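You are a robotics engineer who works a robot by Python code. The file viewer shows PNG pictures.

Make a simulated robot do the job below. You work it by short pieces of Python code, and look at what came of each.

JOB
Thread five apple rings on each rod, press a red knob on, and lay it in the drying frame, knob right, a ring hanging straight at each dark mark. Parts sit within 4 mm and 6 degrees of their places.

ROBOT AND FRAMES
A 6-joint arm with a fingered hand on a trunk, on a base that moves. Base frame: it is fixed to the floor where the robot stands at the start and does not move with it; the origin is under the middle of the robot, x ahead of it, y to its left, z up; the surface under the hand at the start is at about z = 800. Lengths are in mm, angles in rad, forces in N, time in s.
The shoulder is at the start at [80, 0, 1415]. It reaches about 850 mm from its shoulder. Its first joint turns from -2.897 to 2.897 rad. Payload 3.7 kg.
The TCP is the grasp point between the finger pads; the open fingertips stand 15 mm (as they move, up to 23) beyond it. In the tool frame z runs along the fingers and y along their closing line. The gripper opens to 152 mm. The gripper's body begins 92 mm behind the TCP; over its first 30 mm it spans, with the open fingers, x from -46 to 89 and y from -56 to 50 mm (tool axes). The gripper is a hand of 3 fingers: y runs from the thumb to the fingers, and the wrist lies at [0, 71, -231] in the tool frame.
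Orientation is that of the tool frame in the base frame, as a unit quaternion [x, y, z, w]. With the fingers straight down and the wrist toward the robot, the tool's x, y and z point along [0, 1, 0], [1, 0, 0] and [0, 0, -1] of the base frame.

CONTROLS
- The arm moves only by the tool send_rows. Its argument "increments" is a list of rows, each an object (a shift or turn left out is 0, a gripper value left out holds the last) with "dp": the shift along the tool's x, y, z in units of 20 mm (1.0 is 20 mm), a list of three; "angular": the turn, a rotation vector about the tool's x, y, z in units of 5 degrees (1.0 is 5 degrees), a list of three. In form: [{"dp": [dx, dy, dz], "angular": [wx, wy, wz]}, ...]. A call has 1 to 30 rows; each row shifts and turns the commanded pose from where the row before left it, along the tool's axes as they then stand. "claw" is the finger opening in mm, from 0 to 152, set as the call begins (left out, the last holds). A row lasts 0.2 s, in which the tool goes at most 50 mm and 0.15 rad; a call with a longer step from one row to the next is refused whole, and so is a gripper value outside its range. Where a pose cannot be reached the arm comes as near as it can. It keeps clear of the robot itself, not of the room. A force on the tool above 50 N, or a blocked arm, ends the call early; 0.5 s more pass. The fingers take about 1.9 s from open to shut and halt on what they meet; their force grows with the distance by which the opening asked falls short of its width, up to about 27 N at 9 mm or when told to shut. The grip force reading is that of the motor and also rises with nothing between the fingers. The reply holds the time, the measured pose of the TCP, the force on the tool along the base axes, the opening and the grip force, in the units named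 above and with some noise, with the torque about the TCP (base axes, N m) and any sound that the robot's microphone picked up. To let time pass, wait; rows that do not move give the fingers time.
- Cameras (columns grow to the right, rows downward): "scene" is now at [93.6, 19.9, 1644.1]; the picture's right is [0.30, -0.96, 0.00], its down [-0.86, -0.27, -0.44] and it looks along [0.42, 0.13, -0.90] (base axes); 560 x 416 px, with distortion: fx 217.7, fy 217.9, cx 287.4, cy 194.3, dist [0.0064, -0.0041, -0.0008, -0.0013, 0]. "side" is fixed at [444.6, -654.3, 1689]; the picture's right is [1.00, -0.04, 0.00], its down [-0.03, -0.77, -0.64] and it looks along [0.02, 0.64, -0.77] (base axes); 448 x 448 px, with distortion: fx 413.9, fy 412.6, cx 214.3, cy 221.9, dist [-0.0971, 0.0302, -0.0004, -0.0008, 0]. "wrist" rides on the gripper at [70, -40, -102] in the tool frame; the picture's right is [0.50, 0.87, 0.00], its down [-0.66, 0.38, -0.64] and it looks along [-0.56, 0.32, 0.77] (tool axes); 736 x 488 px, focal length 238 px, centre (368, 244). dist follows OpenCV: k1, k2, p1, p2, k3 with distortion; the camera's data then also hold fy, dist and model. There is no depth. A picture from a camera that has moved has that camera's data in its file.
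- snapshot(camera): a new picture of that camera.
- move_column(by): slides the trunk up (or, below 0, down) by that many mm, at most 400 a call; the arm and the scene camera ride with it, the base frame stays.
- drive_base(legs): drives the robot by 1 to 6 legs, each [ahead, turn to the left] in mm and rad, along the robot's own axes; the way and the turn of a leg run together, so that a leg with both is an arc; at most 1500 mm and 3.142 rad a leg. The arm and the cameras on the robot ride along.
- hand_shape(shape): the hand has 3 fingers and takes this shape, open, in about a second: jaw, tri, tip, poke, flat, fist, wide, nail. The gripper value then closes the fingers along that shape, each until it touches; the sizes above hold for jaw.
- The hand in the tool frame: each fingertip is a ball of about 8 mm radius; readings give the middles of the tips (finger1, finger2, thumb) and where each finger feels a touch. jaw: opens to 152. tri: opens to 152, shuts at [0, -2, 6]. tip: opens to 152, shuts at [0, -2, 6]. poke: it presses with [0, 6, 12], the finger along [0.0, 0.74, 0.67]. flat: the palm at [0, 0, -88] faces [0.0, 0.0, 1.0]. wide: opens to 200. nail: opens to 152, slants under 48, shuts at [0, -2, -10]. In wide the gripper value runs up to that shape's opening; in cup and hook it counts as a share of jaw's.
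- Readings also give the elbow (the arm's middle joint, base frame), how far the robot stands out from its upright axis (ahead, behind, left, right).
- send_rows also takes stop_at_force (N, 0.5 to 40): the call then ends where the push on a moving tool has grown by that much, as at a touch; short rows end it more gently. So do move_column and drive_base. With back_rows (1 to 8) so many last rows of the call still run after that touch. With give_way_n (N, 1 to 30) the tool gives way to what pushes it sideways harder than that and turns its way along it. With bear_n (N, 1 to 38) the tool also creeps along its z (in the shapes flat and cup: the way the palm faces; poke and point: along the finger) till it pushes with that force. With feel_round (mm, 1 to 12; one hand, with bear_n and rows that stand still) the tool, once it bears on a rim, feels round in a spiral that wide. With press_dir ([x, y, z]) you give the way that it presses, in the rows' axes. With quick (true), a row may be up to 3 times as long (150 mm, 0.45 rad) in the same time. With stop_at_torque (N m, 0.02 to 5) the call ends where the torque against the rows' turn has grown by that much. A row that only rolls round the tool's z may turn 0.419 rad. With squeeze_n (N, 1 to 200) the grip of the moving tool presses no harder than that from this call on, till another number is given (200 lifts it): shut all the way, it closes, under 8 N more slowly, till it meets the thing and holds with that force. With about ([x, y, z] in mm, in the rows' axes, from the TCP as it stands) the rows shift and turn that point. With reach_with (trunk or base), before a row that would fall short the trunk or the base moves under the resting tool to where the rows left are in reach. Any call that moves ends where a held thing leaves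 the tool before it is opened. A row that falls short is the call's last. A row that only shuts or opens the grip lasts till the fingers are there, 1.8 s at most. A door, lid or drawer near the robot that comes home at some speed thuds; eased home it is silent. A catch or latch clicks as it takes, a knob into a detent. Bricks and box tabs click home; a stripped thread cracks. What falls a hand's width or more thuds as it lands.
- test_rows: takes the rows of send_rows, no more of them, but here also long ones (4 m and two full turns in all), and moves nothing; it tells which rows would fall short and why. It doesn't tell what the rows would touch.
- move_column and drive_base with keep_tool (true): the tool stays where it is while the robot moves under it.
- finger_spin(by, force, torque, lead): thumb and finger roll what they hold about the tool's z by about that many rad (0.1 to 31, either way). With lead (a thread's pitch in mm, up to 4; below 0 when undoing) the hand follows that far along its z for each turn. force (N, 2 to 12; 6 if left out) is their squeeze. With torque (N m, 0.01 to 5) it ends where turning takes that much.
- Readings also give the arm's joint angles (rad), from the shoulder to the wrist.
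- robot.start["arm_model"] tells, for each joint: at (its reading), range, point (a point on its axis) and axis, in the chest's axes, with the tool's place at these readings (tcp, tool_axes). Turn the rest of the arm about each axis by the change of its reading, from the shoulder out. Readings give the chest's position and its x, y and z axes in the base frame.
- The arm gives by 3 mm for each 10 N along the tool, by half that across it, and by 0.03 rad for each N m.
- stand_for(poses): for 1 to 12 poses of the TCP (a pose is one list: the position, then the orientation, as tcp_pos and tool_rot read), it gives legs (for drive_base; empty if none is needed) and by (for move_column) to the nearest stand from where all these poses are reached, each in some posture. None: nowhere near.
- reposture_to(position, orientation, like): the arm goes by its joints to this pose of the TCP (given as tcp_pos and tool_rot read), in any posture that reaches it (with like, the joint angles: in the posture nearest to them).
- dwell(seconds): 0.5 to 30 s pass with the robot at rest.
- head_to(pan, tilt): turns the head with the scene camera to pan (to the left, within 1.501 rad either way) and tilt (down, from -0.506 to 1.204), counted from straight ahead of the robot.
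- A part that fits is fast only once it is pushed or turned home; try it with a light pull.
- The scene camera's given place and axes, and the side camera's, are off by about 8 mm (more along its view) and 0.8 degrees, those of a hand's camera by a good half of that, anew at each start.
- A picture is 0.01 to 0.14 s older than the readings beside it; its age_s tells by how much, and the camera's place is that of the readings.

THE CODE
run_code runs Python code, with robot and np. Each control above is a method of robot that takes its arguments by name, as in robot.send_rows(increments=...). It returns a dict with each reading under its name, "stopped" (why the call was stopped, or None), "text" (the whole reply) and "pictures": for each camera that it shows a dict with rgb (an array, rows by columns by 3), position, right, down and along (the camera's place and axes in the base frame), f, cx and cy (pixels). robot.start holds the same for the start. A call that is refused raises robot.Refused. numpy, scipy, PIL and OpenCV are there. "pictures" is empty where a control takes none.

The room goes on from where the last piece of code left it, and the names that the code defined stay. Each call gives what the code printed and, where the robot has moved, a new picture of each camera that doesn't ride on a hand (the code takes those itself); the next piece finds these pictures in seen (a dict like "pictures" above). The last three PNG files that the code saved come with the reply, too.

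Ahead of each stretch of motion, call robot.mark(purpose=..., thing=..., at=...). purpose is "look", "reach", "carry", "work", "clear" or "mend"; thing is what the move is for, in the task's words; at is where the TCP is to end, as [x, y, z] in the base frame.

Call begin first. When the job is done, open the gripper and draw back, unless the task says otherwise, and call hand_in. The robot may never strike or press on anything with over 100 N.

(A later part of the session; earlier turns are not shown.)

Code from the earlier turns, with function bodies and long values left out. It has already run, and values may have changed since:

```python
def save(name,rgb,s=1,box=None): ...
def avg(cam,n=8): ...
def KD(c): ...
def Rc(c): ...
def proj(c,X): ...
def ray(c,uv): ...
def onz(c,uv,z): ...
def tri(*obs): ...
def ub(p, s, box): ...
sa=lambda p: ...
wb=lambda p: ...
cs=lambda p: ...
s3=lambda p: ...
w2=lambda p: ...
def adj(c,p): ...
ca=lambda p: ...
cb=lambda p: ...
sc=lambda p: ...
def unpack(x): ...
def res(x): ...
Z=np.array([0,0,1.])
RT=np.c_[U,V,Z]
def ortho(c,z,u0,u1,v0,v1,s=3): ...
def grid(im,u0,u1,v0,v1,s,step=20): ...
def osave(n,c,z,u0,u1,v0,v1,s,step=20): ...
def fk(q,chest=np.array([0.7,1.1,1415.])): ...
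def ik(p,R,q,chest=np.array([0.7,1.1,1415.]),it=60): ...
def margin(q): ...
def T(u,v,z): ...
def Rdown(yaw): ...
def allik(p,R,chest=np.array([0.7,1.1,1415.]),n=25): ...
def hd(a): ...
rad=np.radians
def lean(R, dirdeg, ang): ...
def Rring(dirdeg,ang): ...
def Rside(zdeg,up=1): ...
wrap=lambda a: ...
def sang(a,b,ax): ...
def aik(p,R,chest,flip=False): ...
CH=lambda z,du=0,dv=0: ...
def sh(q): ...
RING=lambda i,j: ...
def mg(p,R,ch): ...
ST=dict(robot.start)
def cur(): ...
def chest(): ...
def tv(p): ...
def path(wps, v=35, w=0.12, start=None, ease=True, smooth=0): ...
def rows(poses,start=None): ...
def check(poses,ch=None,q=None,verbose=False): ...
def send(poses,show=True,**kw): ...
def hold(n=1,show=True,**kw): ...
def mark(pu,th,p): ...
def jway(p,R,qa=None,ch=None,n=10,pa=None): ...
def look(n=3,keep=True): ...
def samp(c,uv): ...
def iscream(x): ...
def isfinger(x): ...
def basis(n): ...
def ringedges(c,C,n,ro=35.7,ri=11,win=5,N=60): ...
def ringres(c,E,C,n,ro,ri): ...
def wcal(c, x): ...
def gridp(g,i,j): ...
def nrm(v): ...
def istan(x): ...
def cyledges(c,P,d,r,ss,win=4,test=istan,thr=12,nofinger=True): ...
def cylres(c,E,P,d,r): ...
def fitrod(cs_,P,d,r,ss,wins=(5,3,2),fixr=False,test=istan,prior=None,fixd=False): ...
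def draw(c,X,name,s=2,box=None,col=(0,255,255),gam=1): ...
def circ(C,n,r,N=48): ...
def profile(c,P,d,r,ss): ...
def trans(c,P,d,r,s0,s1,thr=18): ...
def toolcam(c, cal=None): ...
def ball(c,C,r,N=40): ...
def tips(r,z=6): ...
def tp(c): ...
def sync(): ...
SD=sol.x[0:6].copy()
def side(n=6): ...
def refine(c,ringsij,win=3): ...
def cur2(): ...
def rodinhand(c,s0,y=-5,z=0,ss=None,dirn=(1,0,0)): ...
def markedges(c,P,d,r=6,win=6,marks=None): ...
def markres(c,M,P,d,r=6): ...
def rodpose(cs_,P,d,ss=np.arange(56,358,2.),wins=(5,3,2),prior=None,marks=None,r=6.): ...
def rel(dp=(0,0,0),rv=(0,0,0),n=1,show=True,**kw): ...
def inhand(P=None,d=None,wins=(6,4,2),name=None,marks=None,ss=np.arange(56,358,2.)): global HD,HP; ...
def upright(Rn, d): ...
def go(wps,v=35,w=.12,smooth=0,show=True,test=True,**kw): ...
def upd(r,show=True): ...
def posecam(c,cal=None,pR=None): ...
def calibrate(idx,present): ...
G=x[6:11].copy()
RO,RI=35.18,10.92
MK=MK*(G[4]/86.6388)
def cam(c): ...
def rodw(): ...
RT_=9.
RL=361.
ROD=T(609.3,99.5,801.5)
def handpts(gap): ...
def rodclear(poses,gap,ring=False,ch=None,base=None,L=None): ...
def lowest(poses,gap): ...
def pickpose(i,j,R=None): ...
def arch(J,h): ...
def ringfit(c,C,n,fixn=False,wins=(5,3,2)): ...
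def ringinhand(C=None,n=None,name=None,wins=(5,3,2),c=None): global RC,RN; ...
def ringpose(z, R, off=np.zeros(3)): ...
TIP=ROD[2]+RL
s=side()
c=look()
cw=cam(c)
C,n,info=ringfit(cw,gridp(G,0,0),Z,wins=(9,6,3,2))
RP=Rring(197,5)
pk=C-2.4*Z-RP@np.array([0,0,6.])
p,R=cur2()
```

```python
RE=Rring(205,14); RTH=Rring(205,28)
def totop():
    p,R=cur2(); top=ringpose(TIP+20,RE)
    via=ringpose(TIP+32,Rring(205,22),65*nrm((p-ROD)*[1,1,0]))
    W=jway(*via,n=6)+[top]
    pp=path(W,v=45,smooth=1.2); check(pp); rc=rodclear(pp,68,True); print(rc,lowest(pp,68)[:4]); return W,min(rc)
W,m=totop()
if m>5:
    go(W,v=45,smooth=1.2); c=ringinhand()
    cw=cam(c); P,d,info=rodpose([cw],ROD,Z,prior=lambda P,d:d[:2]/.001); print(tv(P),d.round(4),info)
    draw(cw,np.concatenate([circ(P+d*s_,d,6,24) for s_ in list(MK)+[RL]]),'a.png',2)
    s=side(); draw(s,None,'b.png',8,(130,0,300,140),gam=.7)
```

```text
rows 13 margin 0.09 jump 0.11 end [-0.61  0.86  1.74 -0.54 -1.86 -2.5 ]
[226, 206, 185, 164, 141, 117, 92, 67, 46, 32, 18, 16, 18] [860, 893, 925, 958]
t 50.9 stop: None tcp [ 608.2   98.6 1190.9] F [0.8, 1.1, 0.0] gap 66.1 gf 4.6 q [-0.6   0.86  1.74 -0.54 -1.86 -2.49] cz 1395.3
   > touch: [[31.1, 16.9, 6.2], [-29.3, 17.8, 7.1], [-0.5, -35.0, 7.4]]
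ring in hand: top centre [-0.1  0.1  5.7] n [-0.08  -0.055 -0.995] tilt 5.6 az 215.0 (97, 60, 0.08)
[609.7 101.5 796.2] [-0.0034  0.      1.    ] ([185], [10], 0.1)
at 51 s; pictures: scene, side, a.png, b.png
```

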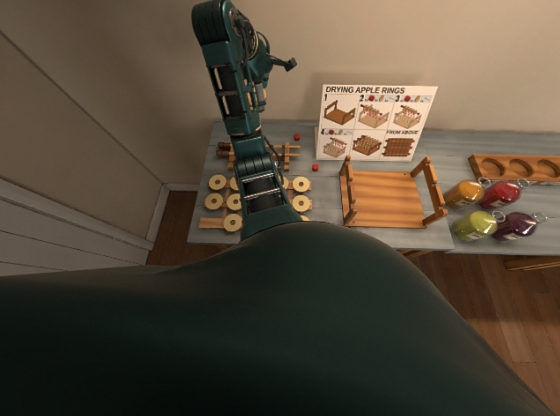

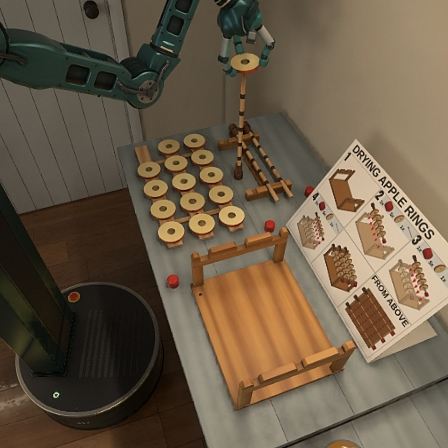

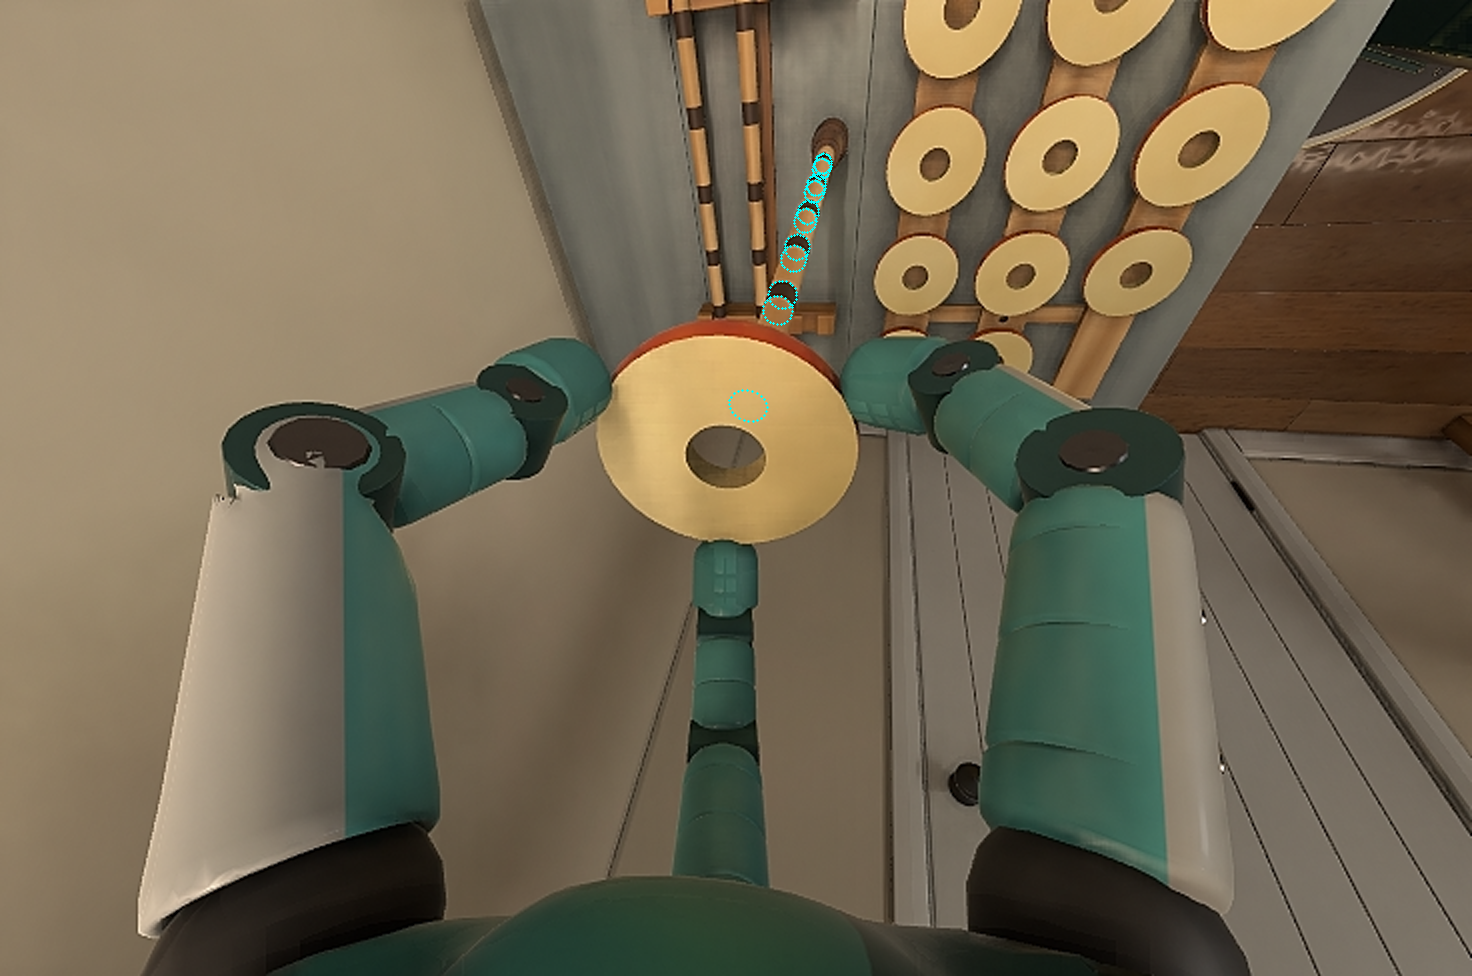

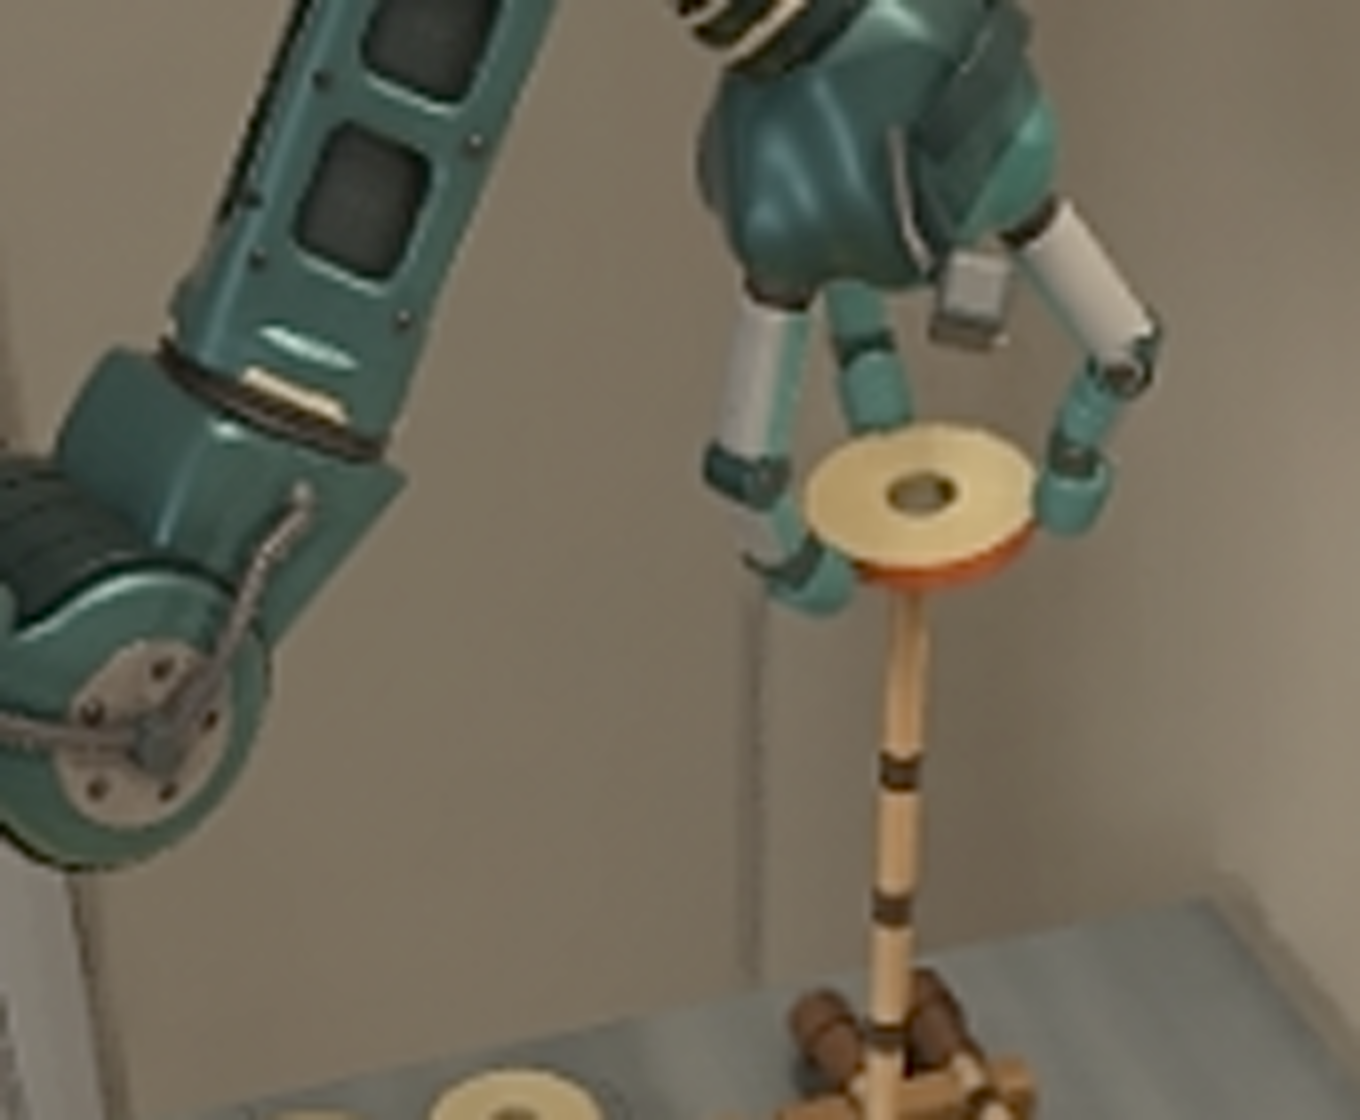

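```python
def rodstand(cw,wins=(4,3,2),ss=np.arange(100,356,2.),marks=None,sd=.002):
    P,d,info=rodpose([cw],ROD,Z,ss=ss,wins=wins,marks=marks,prior=lambda P,d:np.r_[d[:2]/sd,(P[2]-ROD[2])/.2]); return P,d,info
P,d,info=rodstand(cw); tipw=P+RL*d; print(tv(P),tv(tipw),info)
off=(tipw-ROD)*[1,1,0]
go([ringpose(TIP+8,RE,off),ringpose(TIP-22,Rring(205,16),off)],v=6,stop_at_force=2.5)
c=ringinhand(); cw=cam(c); P,d,info=rodstand(cw); p,R=cur2(); M=p+R@(RC-RT_/2*RN); print(tv(P),tv(P+RL*d),info,'ring',tv(M))
draw(cw,np.concatenate([circ(P+d*s_,d,6,24) for s_ in list(MK)+[RL]]),'a.png',5,(270,90,480,300))
```

```text
[610.1 102.4 801.4] [ 607.5   98.8 1162.4] ([157], [10], 0.12)
t 53.1 stop: None tcp [ 606.8   97.6 1150.2] F [1.3, -0.3, -0.4] gap 65.9 gf 5.4 q [-0.6   0.75  1.77 -0.52 -1.77 -2.43] cz 1395.3
   > touch: [[31.4, 17.8, 7.2], [-30.2, 17.8, 7.3], [-0.8, -35.3, 7.6]]
ring in hand: top centre [-0.1  0.   6. ] n [-0.086 -0.051 -0.995] tilt 5.7 az 211.0 (99, 48, 0.07)
[608.4  98.3 801.4] [ 608.3   98.2 1162.4] ([151], [10], 0.14) ring [ 608.9   98.3 1140. ]
at 53 s; pictures: scene, side, a.png
```

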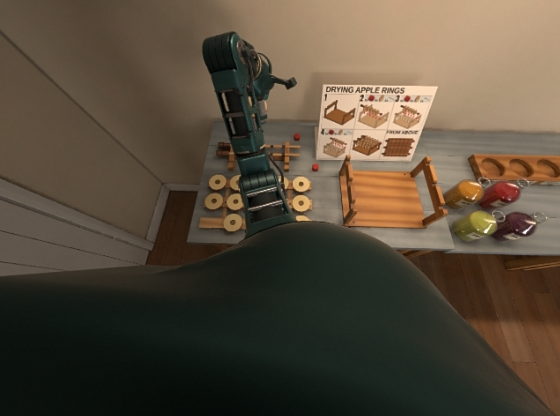

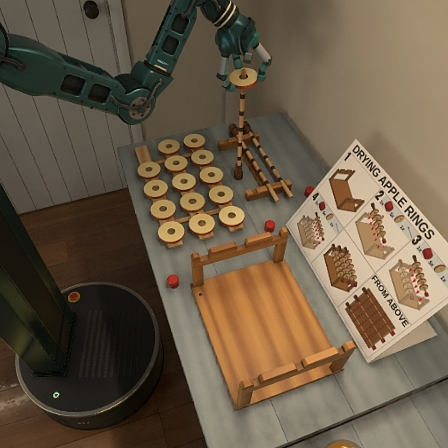

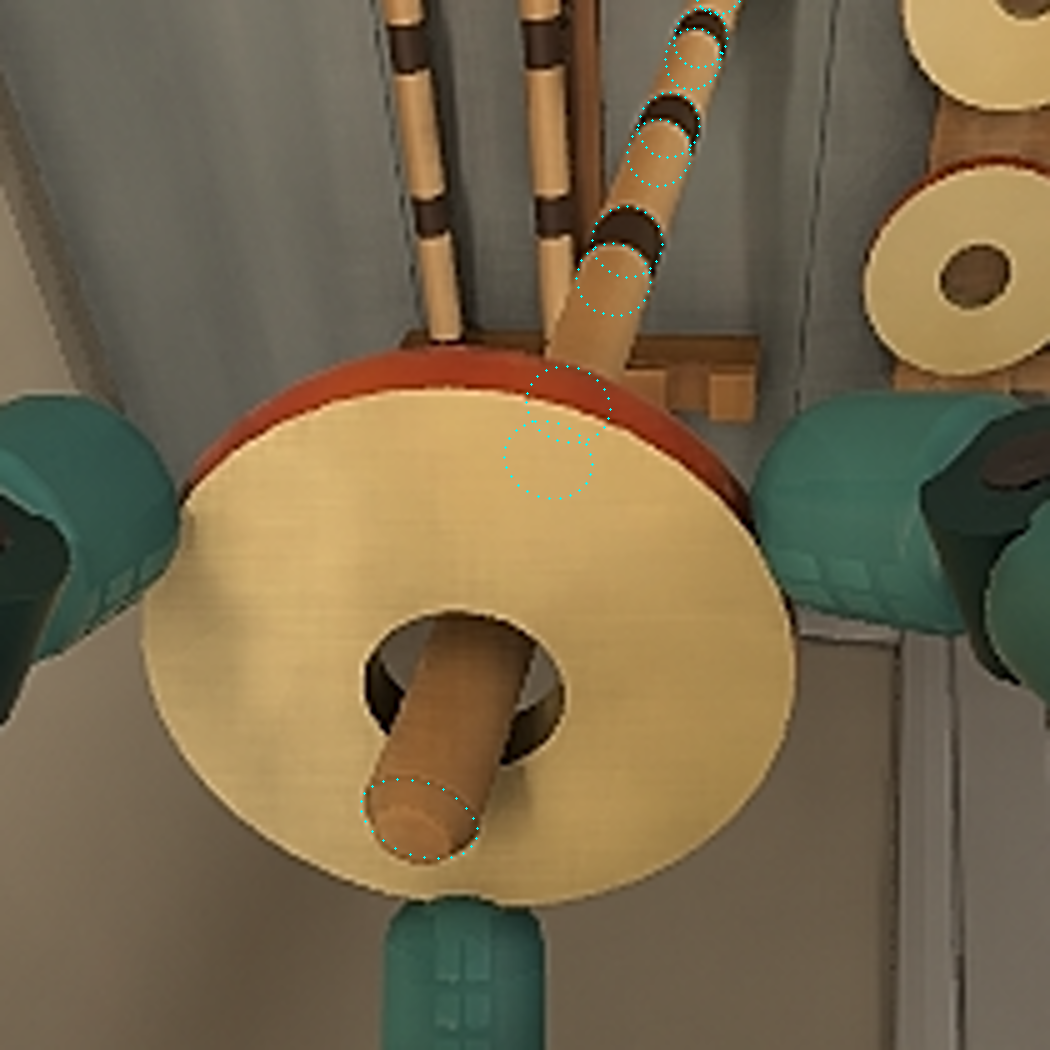

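```python
RL=362.; ROD=T(608.6,98.8,801.5); TIP=ROD[2]+RL
go([ringpose(TIP-55,Rring(205,22)),ringpose(TIP-85,RTH),ringpose(TIP-100,RTH)],v=16,w=.06)
c=ringinhand(); cw=cam(c); P,d,info=rodstand(cw,sd=.01); p,R=cur2(); M=p+R@(RC-RT_/2*RN); print(tv(P),tv(P+RL*d),info,'ring',tv(M),'tip in tool',(R.T@(P+RL*d-p)).round(1))
draw(cw,np.concatenate([circ(P+d*s_,d,6,24) for s_ in list(MK)+[RL]]),'a.png',2)
s=side(); draw(s,None,'b.png',9,(170,20,300,150),gam=.7)
```

```text
t 54.8 stop: None tcp [ 606.6   97.  1072.4] F [0.1, 0.4, 0.6] gap 65.3 gf 4.6 q [-0.58  0.45  1.88 -0.48 -1.42 -2.24] cz 1395.3
   > touch: [[31.6, 17.4, 7.4], [-30.6, 18.0, 7.9], [-0.8, -34.8, 8.2]]
ring in hand: top centre [0.1 0.2 6.2] n [-0.086 -0.052 -0.995] tilt 5.8 az 211.0 (91, 48, 0.1)
[609.5 100.3 799.6] [ 609.2   99.3 1161.6] ([159], [35], 0.11) ring [ 610.2   99.2 1062.9] tip in tool [-39.5 -21.7 -76.8]
at 55 s; pictures: scene, side, a.png, b.png
```

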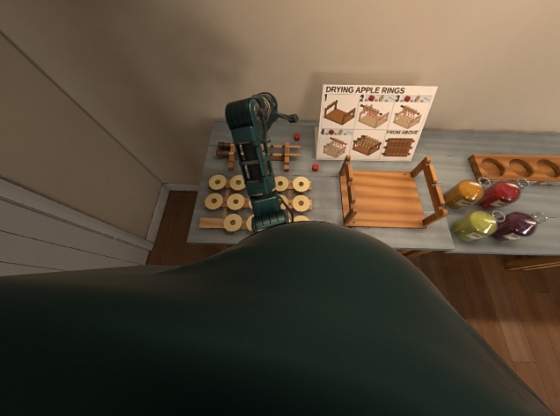

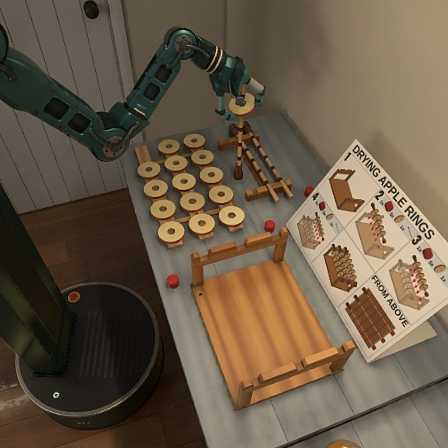

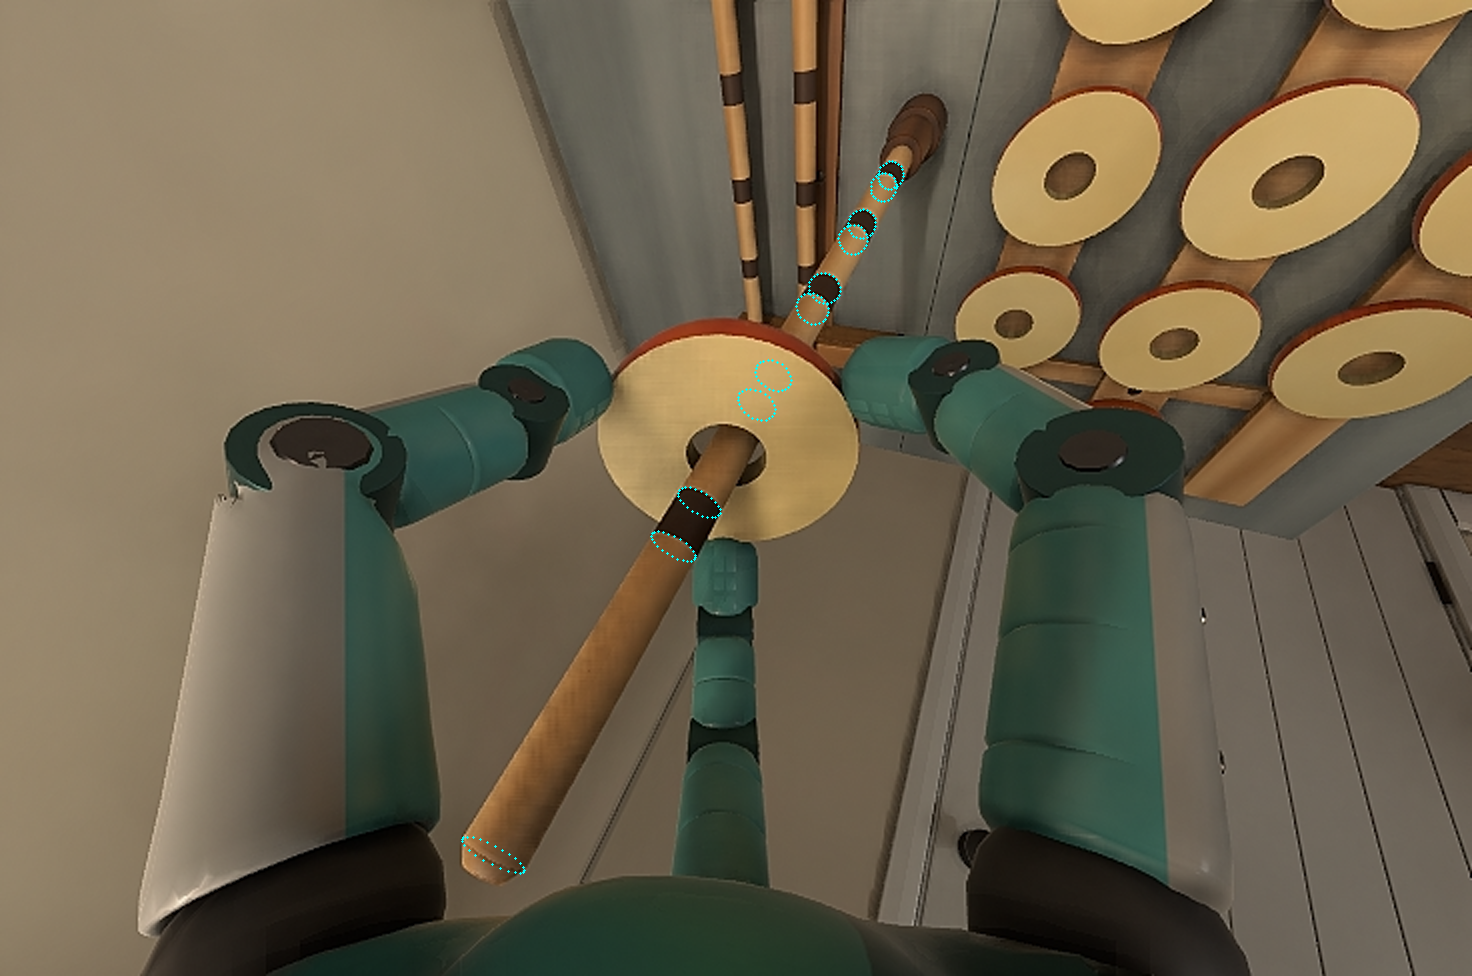

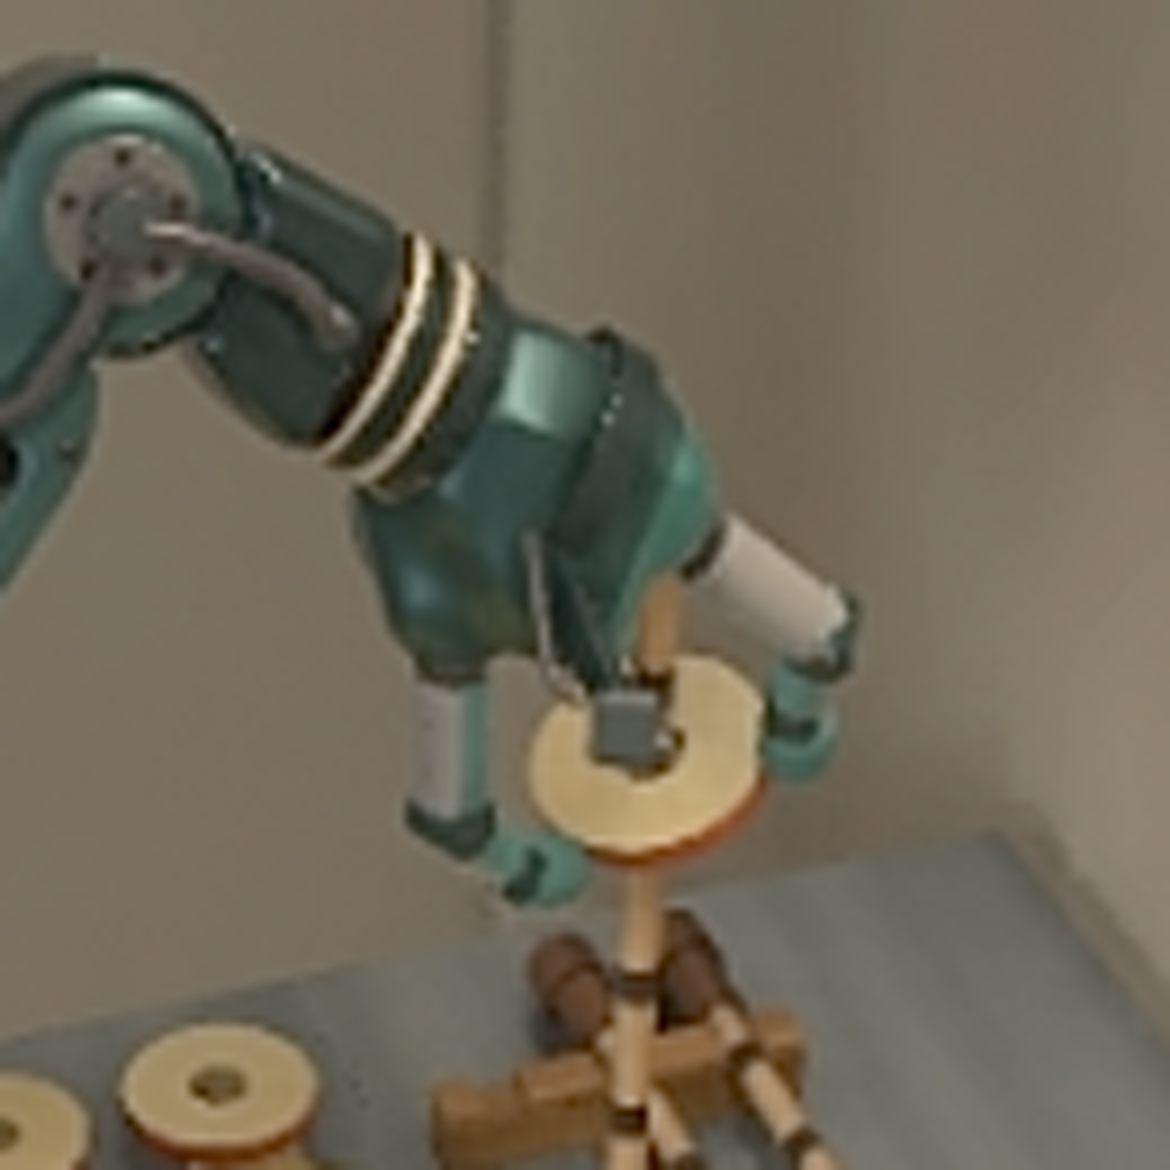

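```python
off=T(0.3,0.3,0)
r=go([ringpose(TIP-140,RTH,off)],v=5,stop_at_force=2)
def rodrel(sd=.01,name=None):
    c=ringinhand(); cw=cam(c); P,d,info=rodstand(cw,sd=sd,ss=np.arange(60,356,2.)); p,R=cur2(); M=p+R@(RC-RT_/2*RN); Q=P+d*(M[2]-P[2])/d[2]
    print('rod',tv(P),(d@RT).round(4),info,'ring',tv(M),'ring-rod',tv(M-Q))
    if name: draw(cw,np.concatenate([circ(P+d*s_,d,6,24) for s_ in list(MK)+[RL]]+[circ(P+52*d,d,10),circ(P+22*d,d,14)]),name,2)
    return M-Q,P,d
e,P,d=rodrel()
if not r['stopped'] and abs(d[0])+abs(d[1])<.02:
    go([ringpose(ROD[2]+52+22,RTH,off)],v=22); e,P,d=rodrel(name='a.png')
s=side(); draw(s,None,'b.png',9,(170,50,300,200),gam=.7)
```

```text
t 57.1 stop: None tcp [ 604.6   96.6 1033.5] F [1.2, -0.4, -0.4] gap 65.0 gf 5.0 q [-0.59  0.39  1.82 -0.5  -1.31 -2.17] cz 1395.3
   > touch: [[32.2, 16.4, 6.5], [-30.4, 18.3, 7.5], [-0.6, -35.4, 8.0]]
ring in hand: top centre [0.  0.2 6.3] n [-0.088 -0.049 -0.995] tilt 5.8 az 209.0 (89, 48, 0.09)
rod [609.   99.8 800.2] [-6.0e-04 -1.8e-03  1.0e+00] ([162], [40], 0.13) ring [ 607.7   99.1 1023.5] ring-rod [-1.1 -0.3  0. ]
t 59.2 stop: None tcp [604.7  95.3 886.4] F [0.4, 0.4, -0.1] gap 65.1 gf 5.3 q [-0.59  0.28  1.41 -0.66 -0.87 -1.86] cz 1395.3
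   > touch: [[31.7, 16.8, 6.5], [-29.7, 17.9, 8.2], [-1.6, -34.3, 7.7]]
ring in hand: top centre [0.1 0.2 6. ] n [-0.093 -0.057 -0.994] tilt 6.2 az 212.0 (91, 47, 0.1)
rod [605.5  92.1 801.2] [0.0248 0.0462 0.9986] ([71], [24], 0.15) ring [608.1  97.2 876.1] ring-rod [0.7 1.7 0. ]
at 59 s; pictures: scene, side, a.png, b.png
```

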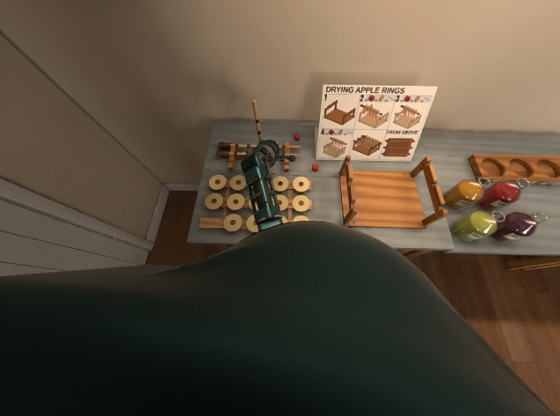

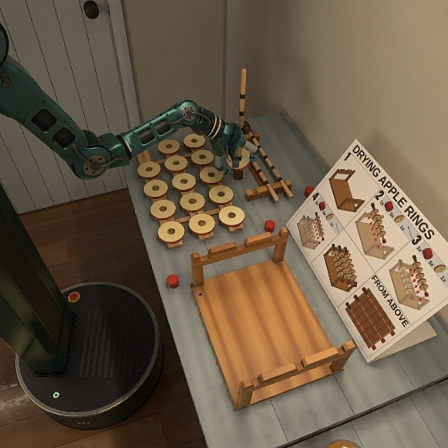

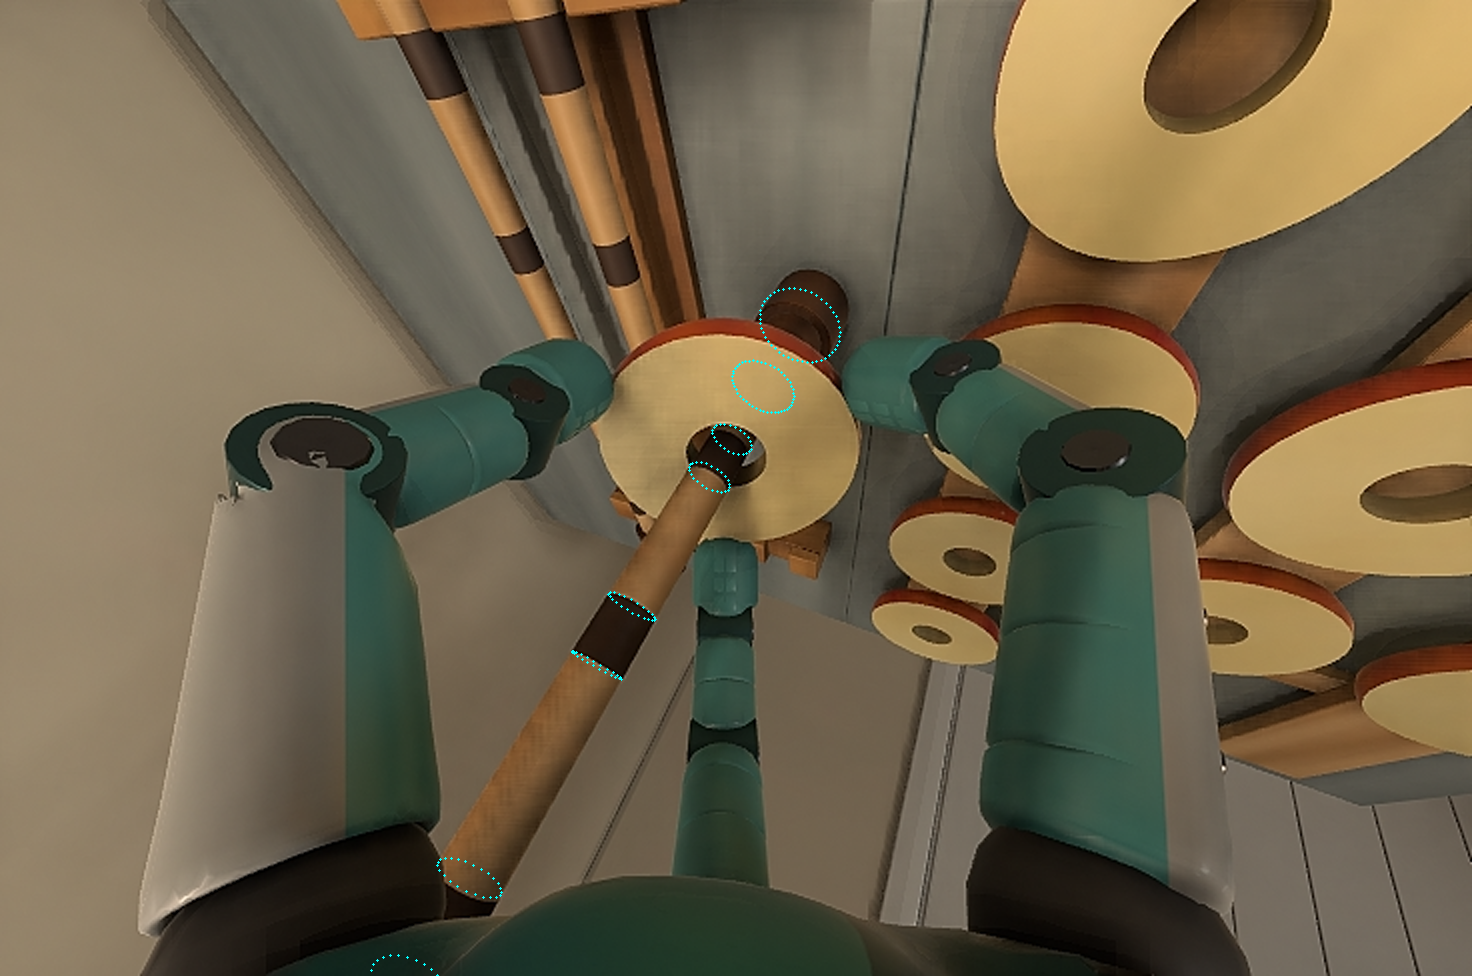

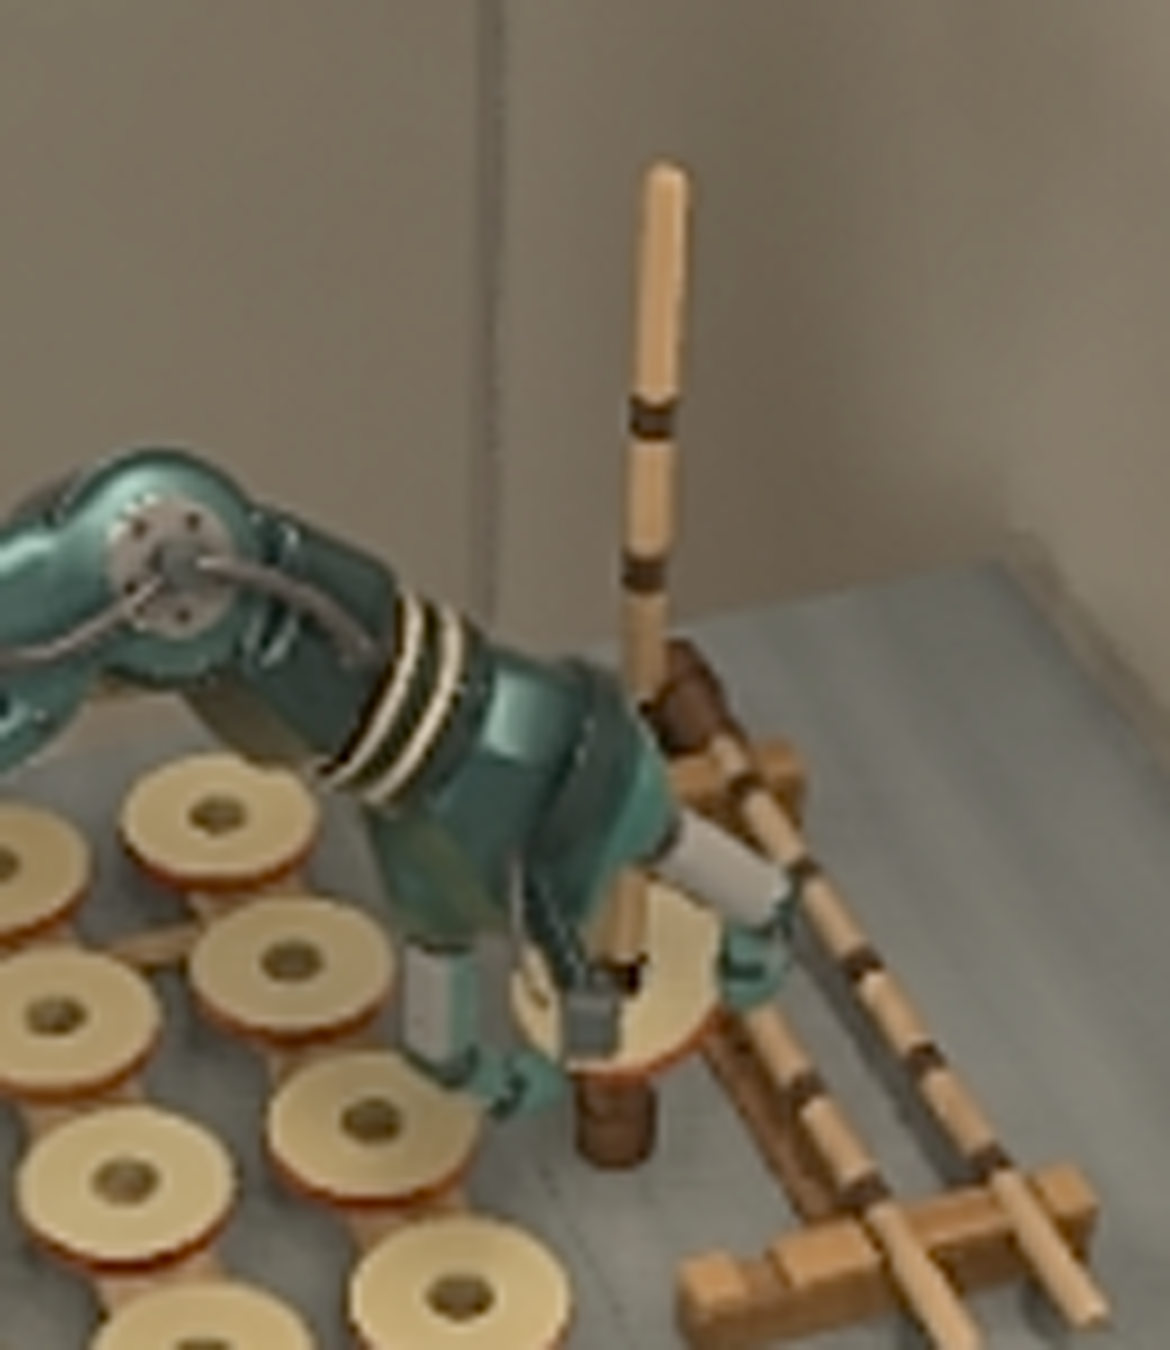

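```python
def sidetip():
    s=avg('side',3); uv=proj(adj(s,SD),ROD+RL*Z)[0]; x0,y0=int(uv[0])-14,int(uv[1])-10
    im=s['rgb'][y0:y0+30,x0:x0+28].astype(float); w=np.clip((im[...,0]-im[...,2])-45,0,40)
    rows_=w.sum(1); top=np.argmax(rows_>.5*np.median(rows_[-8:])); xs=(w[top+2:top+8]*np.arange(28)).sum()/w[top+2:top+8].sum()
    return np.round([x0+xs,y0+top-(rows_[top]-.5*np.median(rows_[-8:]))/max(rows_[top]-rows_[top-1],1)],1)
print(sidetip())
go([ringpose(ROD[2]+52+11,RTH,off)],v=6); print(sidetip())
mark('clear','apple ring',cur()[0])
hold(1,claw=96); print(sidetip())
c=look(); save('a.png',c['rgb'],2)
s=side(); draw(s,None,'b.png',9,(170,50,300,200),gam=.7)
```

```text
[243.4  68.5]
t 60.3 stop: None tcp [606.5  98.5 874.6] F [0.5, -1.2, 0.2] gap 65.7 gf 4.9 q [-0.59  0.29  1.35 -0.68 -0.83 -1.81] cz 1395.3
   > touch: [[31.6, 17.1, 6.0], [-29.8, 17.4, 7.6], [-1.1, -35.3, 8.4]]
[243.5  68.6]
t 61.7 stop: None tcp [606.4  98.1 875. ] F [-0.7, 0.4, -0.5] gap 95.6 gf 0.1 q [-0.59  0.29  1.35 -0.68 -0.83 -1.81] cz 1395.3
   > mean force: [-0.23, 0.1, -0.19]
[243.5  68.6]
at 62 s; pictures: scene, side, a.png, b.png
```

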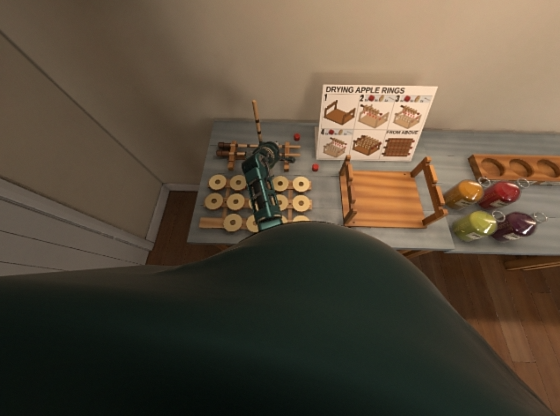

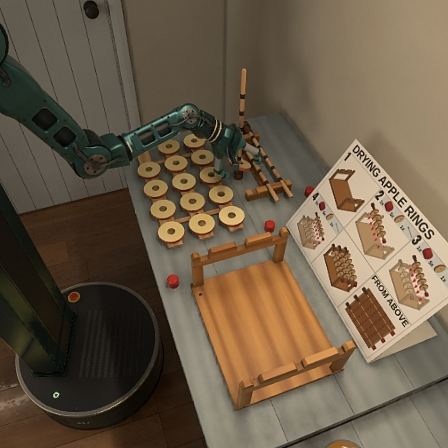

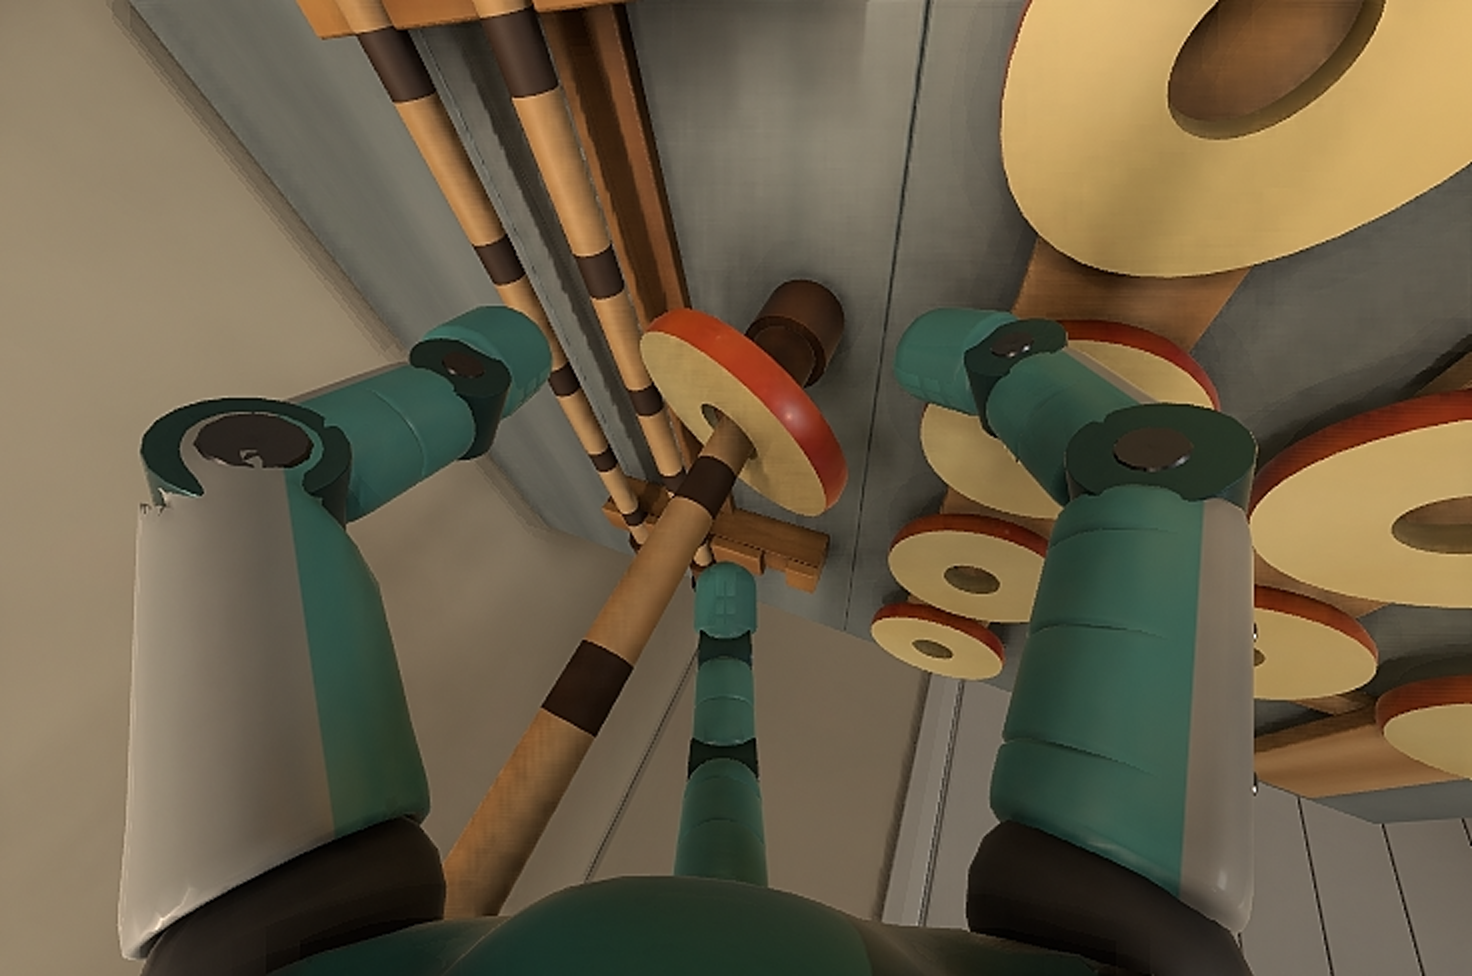

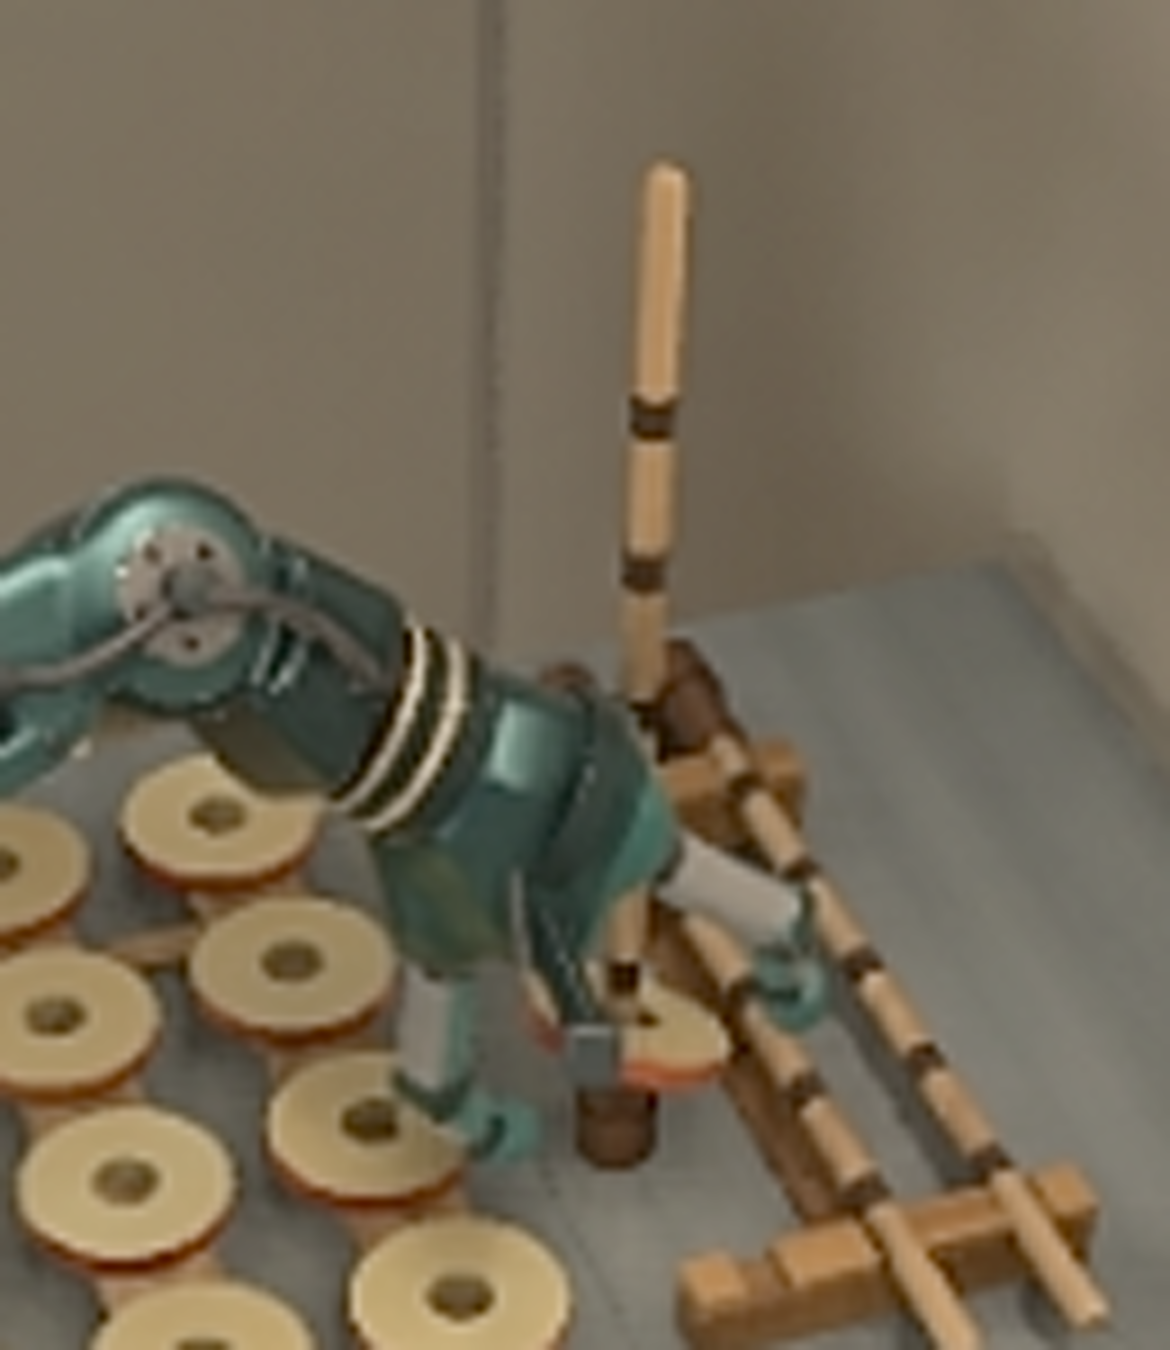

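```python
cw=cam(c)
def stackfit(cw,z0,name=None):
    best=None
    for tl,az in[(0,0)]+[(t,a) for t in(12,22) for a in range(0,360,60)]:
        n=nrm(Z+np.tan(rad(tl))*hd(rad(az)))
        for dz in(-5,3):
            X=ROD.copy(); X[2]=z0+dz
            try: C,n2,info=ringfit(cw,X,n,wins=(7,4,2))
            except Exception as ex: continue
            sc=(info[0]+info[1])/(1+(info[2]/.15)**2)
            if np.linalg.norm((C-ROD)[:2])<9 and (best is None or sc>best[0]): best=(sc,C,n2,info)
    _,C,n,info=best; nn=n@RT; print('top ring',tv(C),'tilt',np.degrees(np.arccos(n[2])).round(1),'toward',np.degrees(np.arctan2(nn[1],nn[0])).round(),info)
    if name: draw(cw,np.r_[circ(C,n,RO,80),circ(C,n,RI,30)],name,2)
    return C,n
SC,SN=stackfit(cw,862,'a.png')
def toring(i,j,Rk=None):
    global RP
    RP=Rring(203,5) if Rk is None else Rk
    p,R=cur2(); C=gridp(G,i,j); pk=C-2.6*Z-RP@np.array([0,0,6.])
    w1=(p+55*hd(rad(205))+22*Z,R); J=arch(jway(pk+30*Z,RP,qa=aik(*w1,chest()),pa=w1),12)
    pp=path([w1]+J,v=42,smooth=1.2); check(pp); rc=rodclear(pp[1:],82); lw=lowest(pp,82); print(rc,lw)
    assert min(rc)>2 and min(lw[2:])>829
    mark('reach','apple ring',pk); go([w1]+J,v=42,smooth=1.2,claw=82)
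def grabring(i,j):
    c=look(); cw=cam(c); C,n,info=ringfit(cw,gridp(G,i,j),Z); print('ring',tv(C),tv(C-gridp(G,i,j)),info); assert np.linalg.norm(C-gridp(G,i,j))<5 and n[2]>.998
    go([(C-2.9*Z-RP@np.array([0,0,6.]),RP)],v=12)
    p,R=cur2(); ringinhand(R.T@(C-p),R.T@Z)
    e=RC-np.array([0,0,3.3])
    if e[2]>1.2 or e[2]<-1.5 or np.linalg.norm(e[:2])>2.5:
        rel(e); ringinhand(RC-e)
    hold(1,claw=0,squeeze_n=5); ringinhand(); assert 62<ST['finger_gap']<70 and RC[2]<5.6 and abs(RN[2])>.99
toring(0,1); grabring(0,1)
```

```text
top ring [612.  101.9 858.7] tilt 23.9 toward 28.0 (97, 40, 0.06)
rows 9 margin 0.34 jump 0.14 end [-1.2   0.09  1.7  -0.74 -1.67 -1.68]
[20, 27, 46, 76, 110, 145, 181, 200] [843, 851, 855, 853, 850, 847, 843, 838, 835]
t 64.0 stop: None tcp [355.2 203.6 854. ] F [0.6, 0.1, -1.0] gap 82.3 gf 0.1 q [-1.2   0.1   1.68 -0.75 -1.66 -1.67] cz 1395.3
ring [355.1 201.9 823.4] [ 0.1 -0.4  1.1] (118, 60, 0.09)
t 65.0 stop: None tcp [355.7 201.1 828.3] F [-0.7, 0.6, 1.2] gap 82.3 gf 0.1 q [-1.19  0.09  1.6  -0.74 -1.59 -1.62] cz 1395.3
   > touch: [-, [-41.4, 28.8, 15.8], -]
ring in hand: top centre [-1.4  0.8  5.4] n [-0.071 -0.045 -0.996] tilt 4.8 az 212.0 (120, 60, 0.08)
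t 65.7 stop: None tcp [356.6 201.6 826.8] F [-0.6, -1.2, 4.4] gap 81.8 gf 0.1 q [-1.19  0.09  1.6  -0.74 -1.58 -1.61] cz 1395.4
   > touch: [-, [-39.4, 29.3, 14.4], -]
ring in hand: top centre [-0.3  0.4  4.3] n [-0.079 -0.044 -0.996] tilt 5.2 az 209.0 (120, 60, 0.09)
t 67.0 stop: None tcp [356.3 203.2 826.9] F [-1.8, 1.3, 5.1] gap 65.8 gf 5.0 q [-1.19  0.09  1.6  -0.74 -1.58 -1.61] cz 1395.4
   > mean force: [-0.8, 0.85, 5.28]
   > touch: [[29.0, 17.1, 6.7], [-38.2, 26.8, 13.2], [0.4, -31.8, 5.3]]
ring in hand: top centre [-3.4  2.7  4.8] n [-0.082 -0.041 -0.996] tilt 5.3 az 207.0 (95, 60, 0.09)
at 67 s; pictures: scene, side, a.png
```

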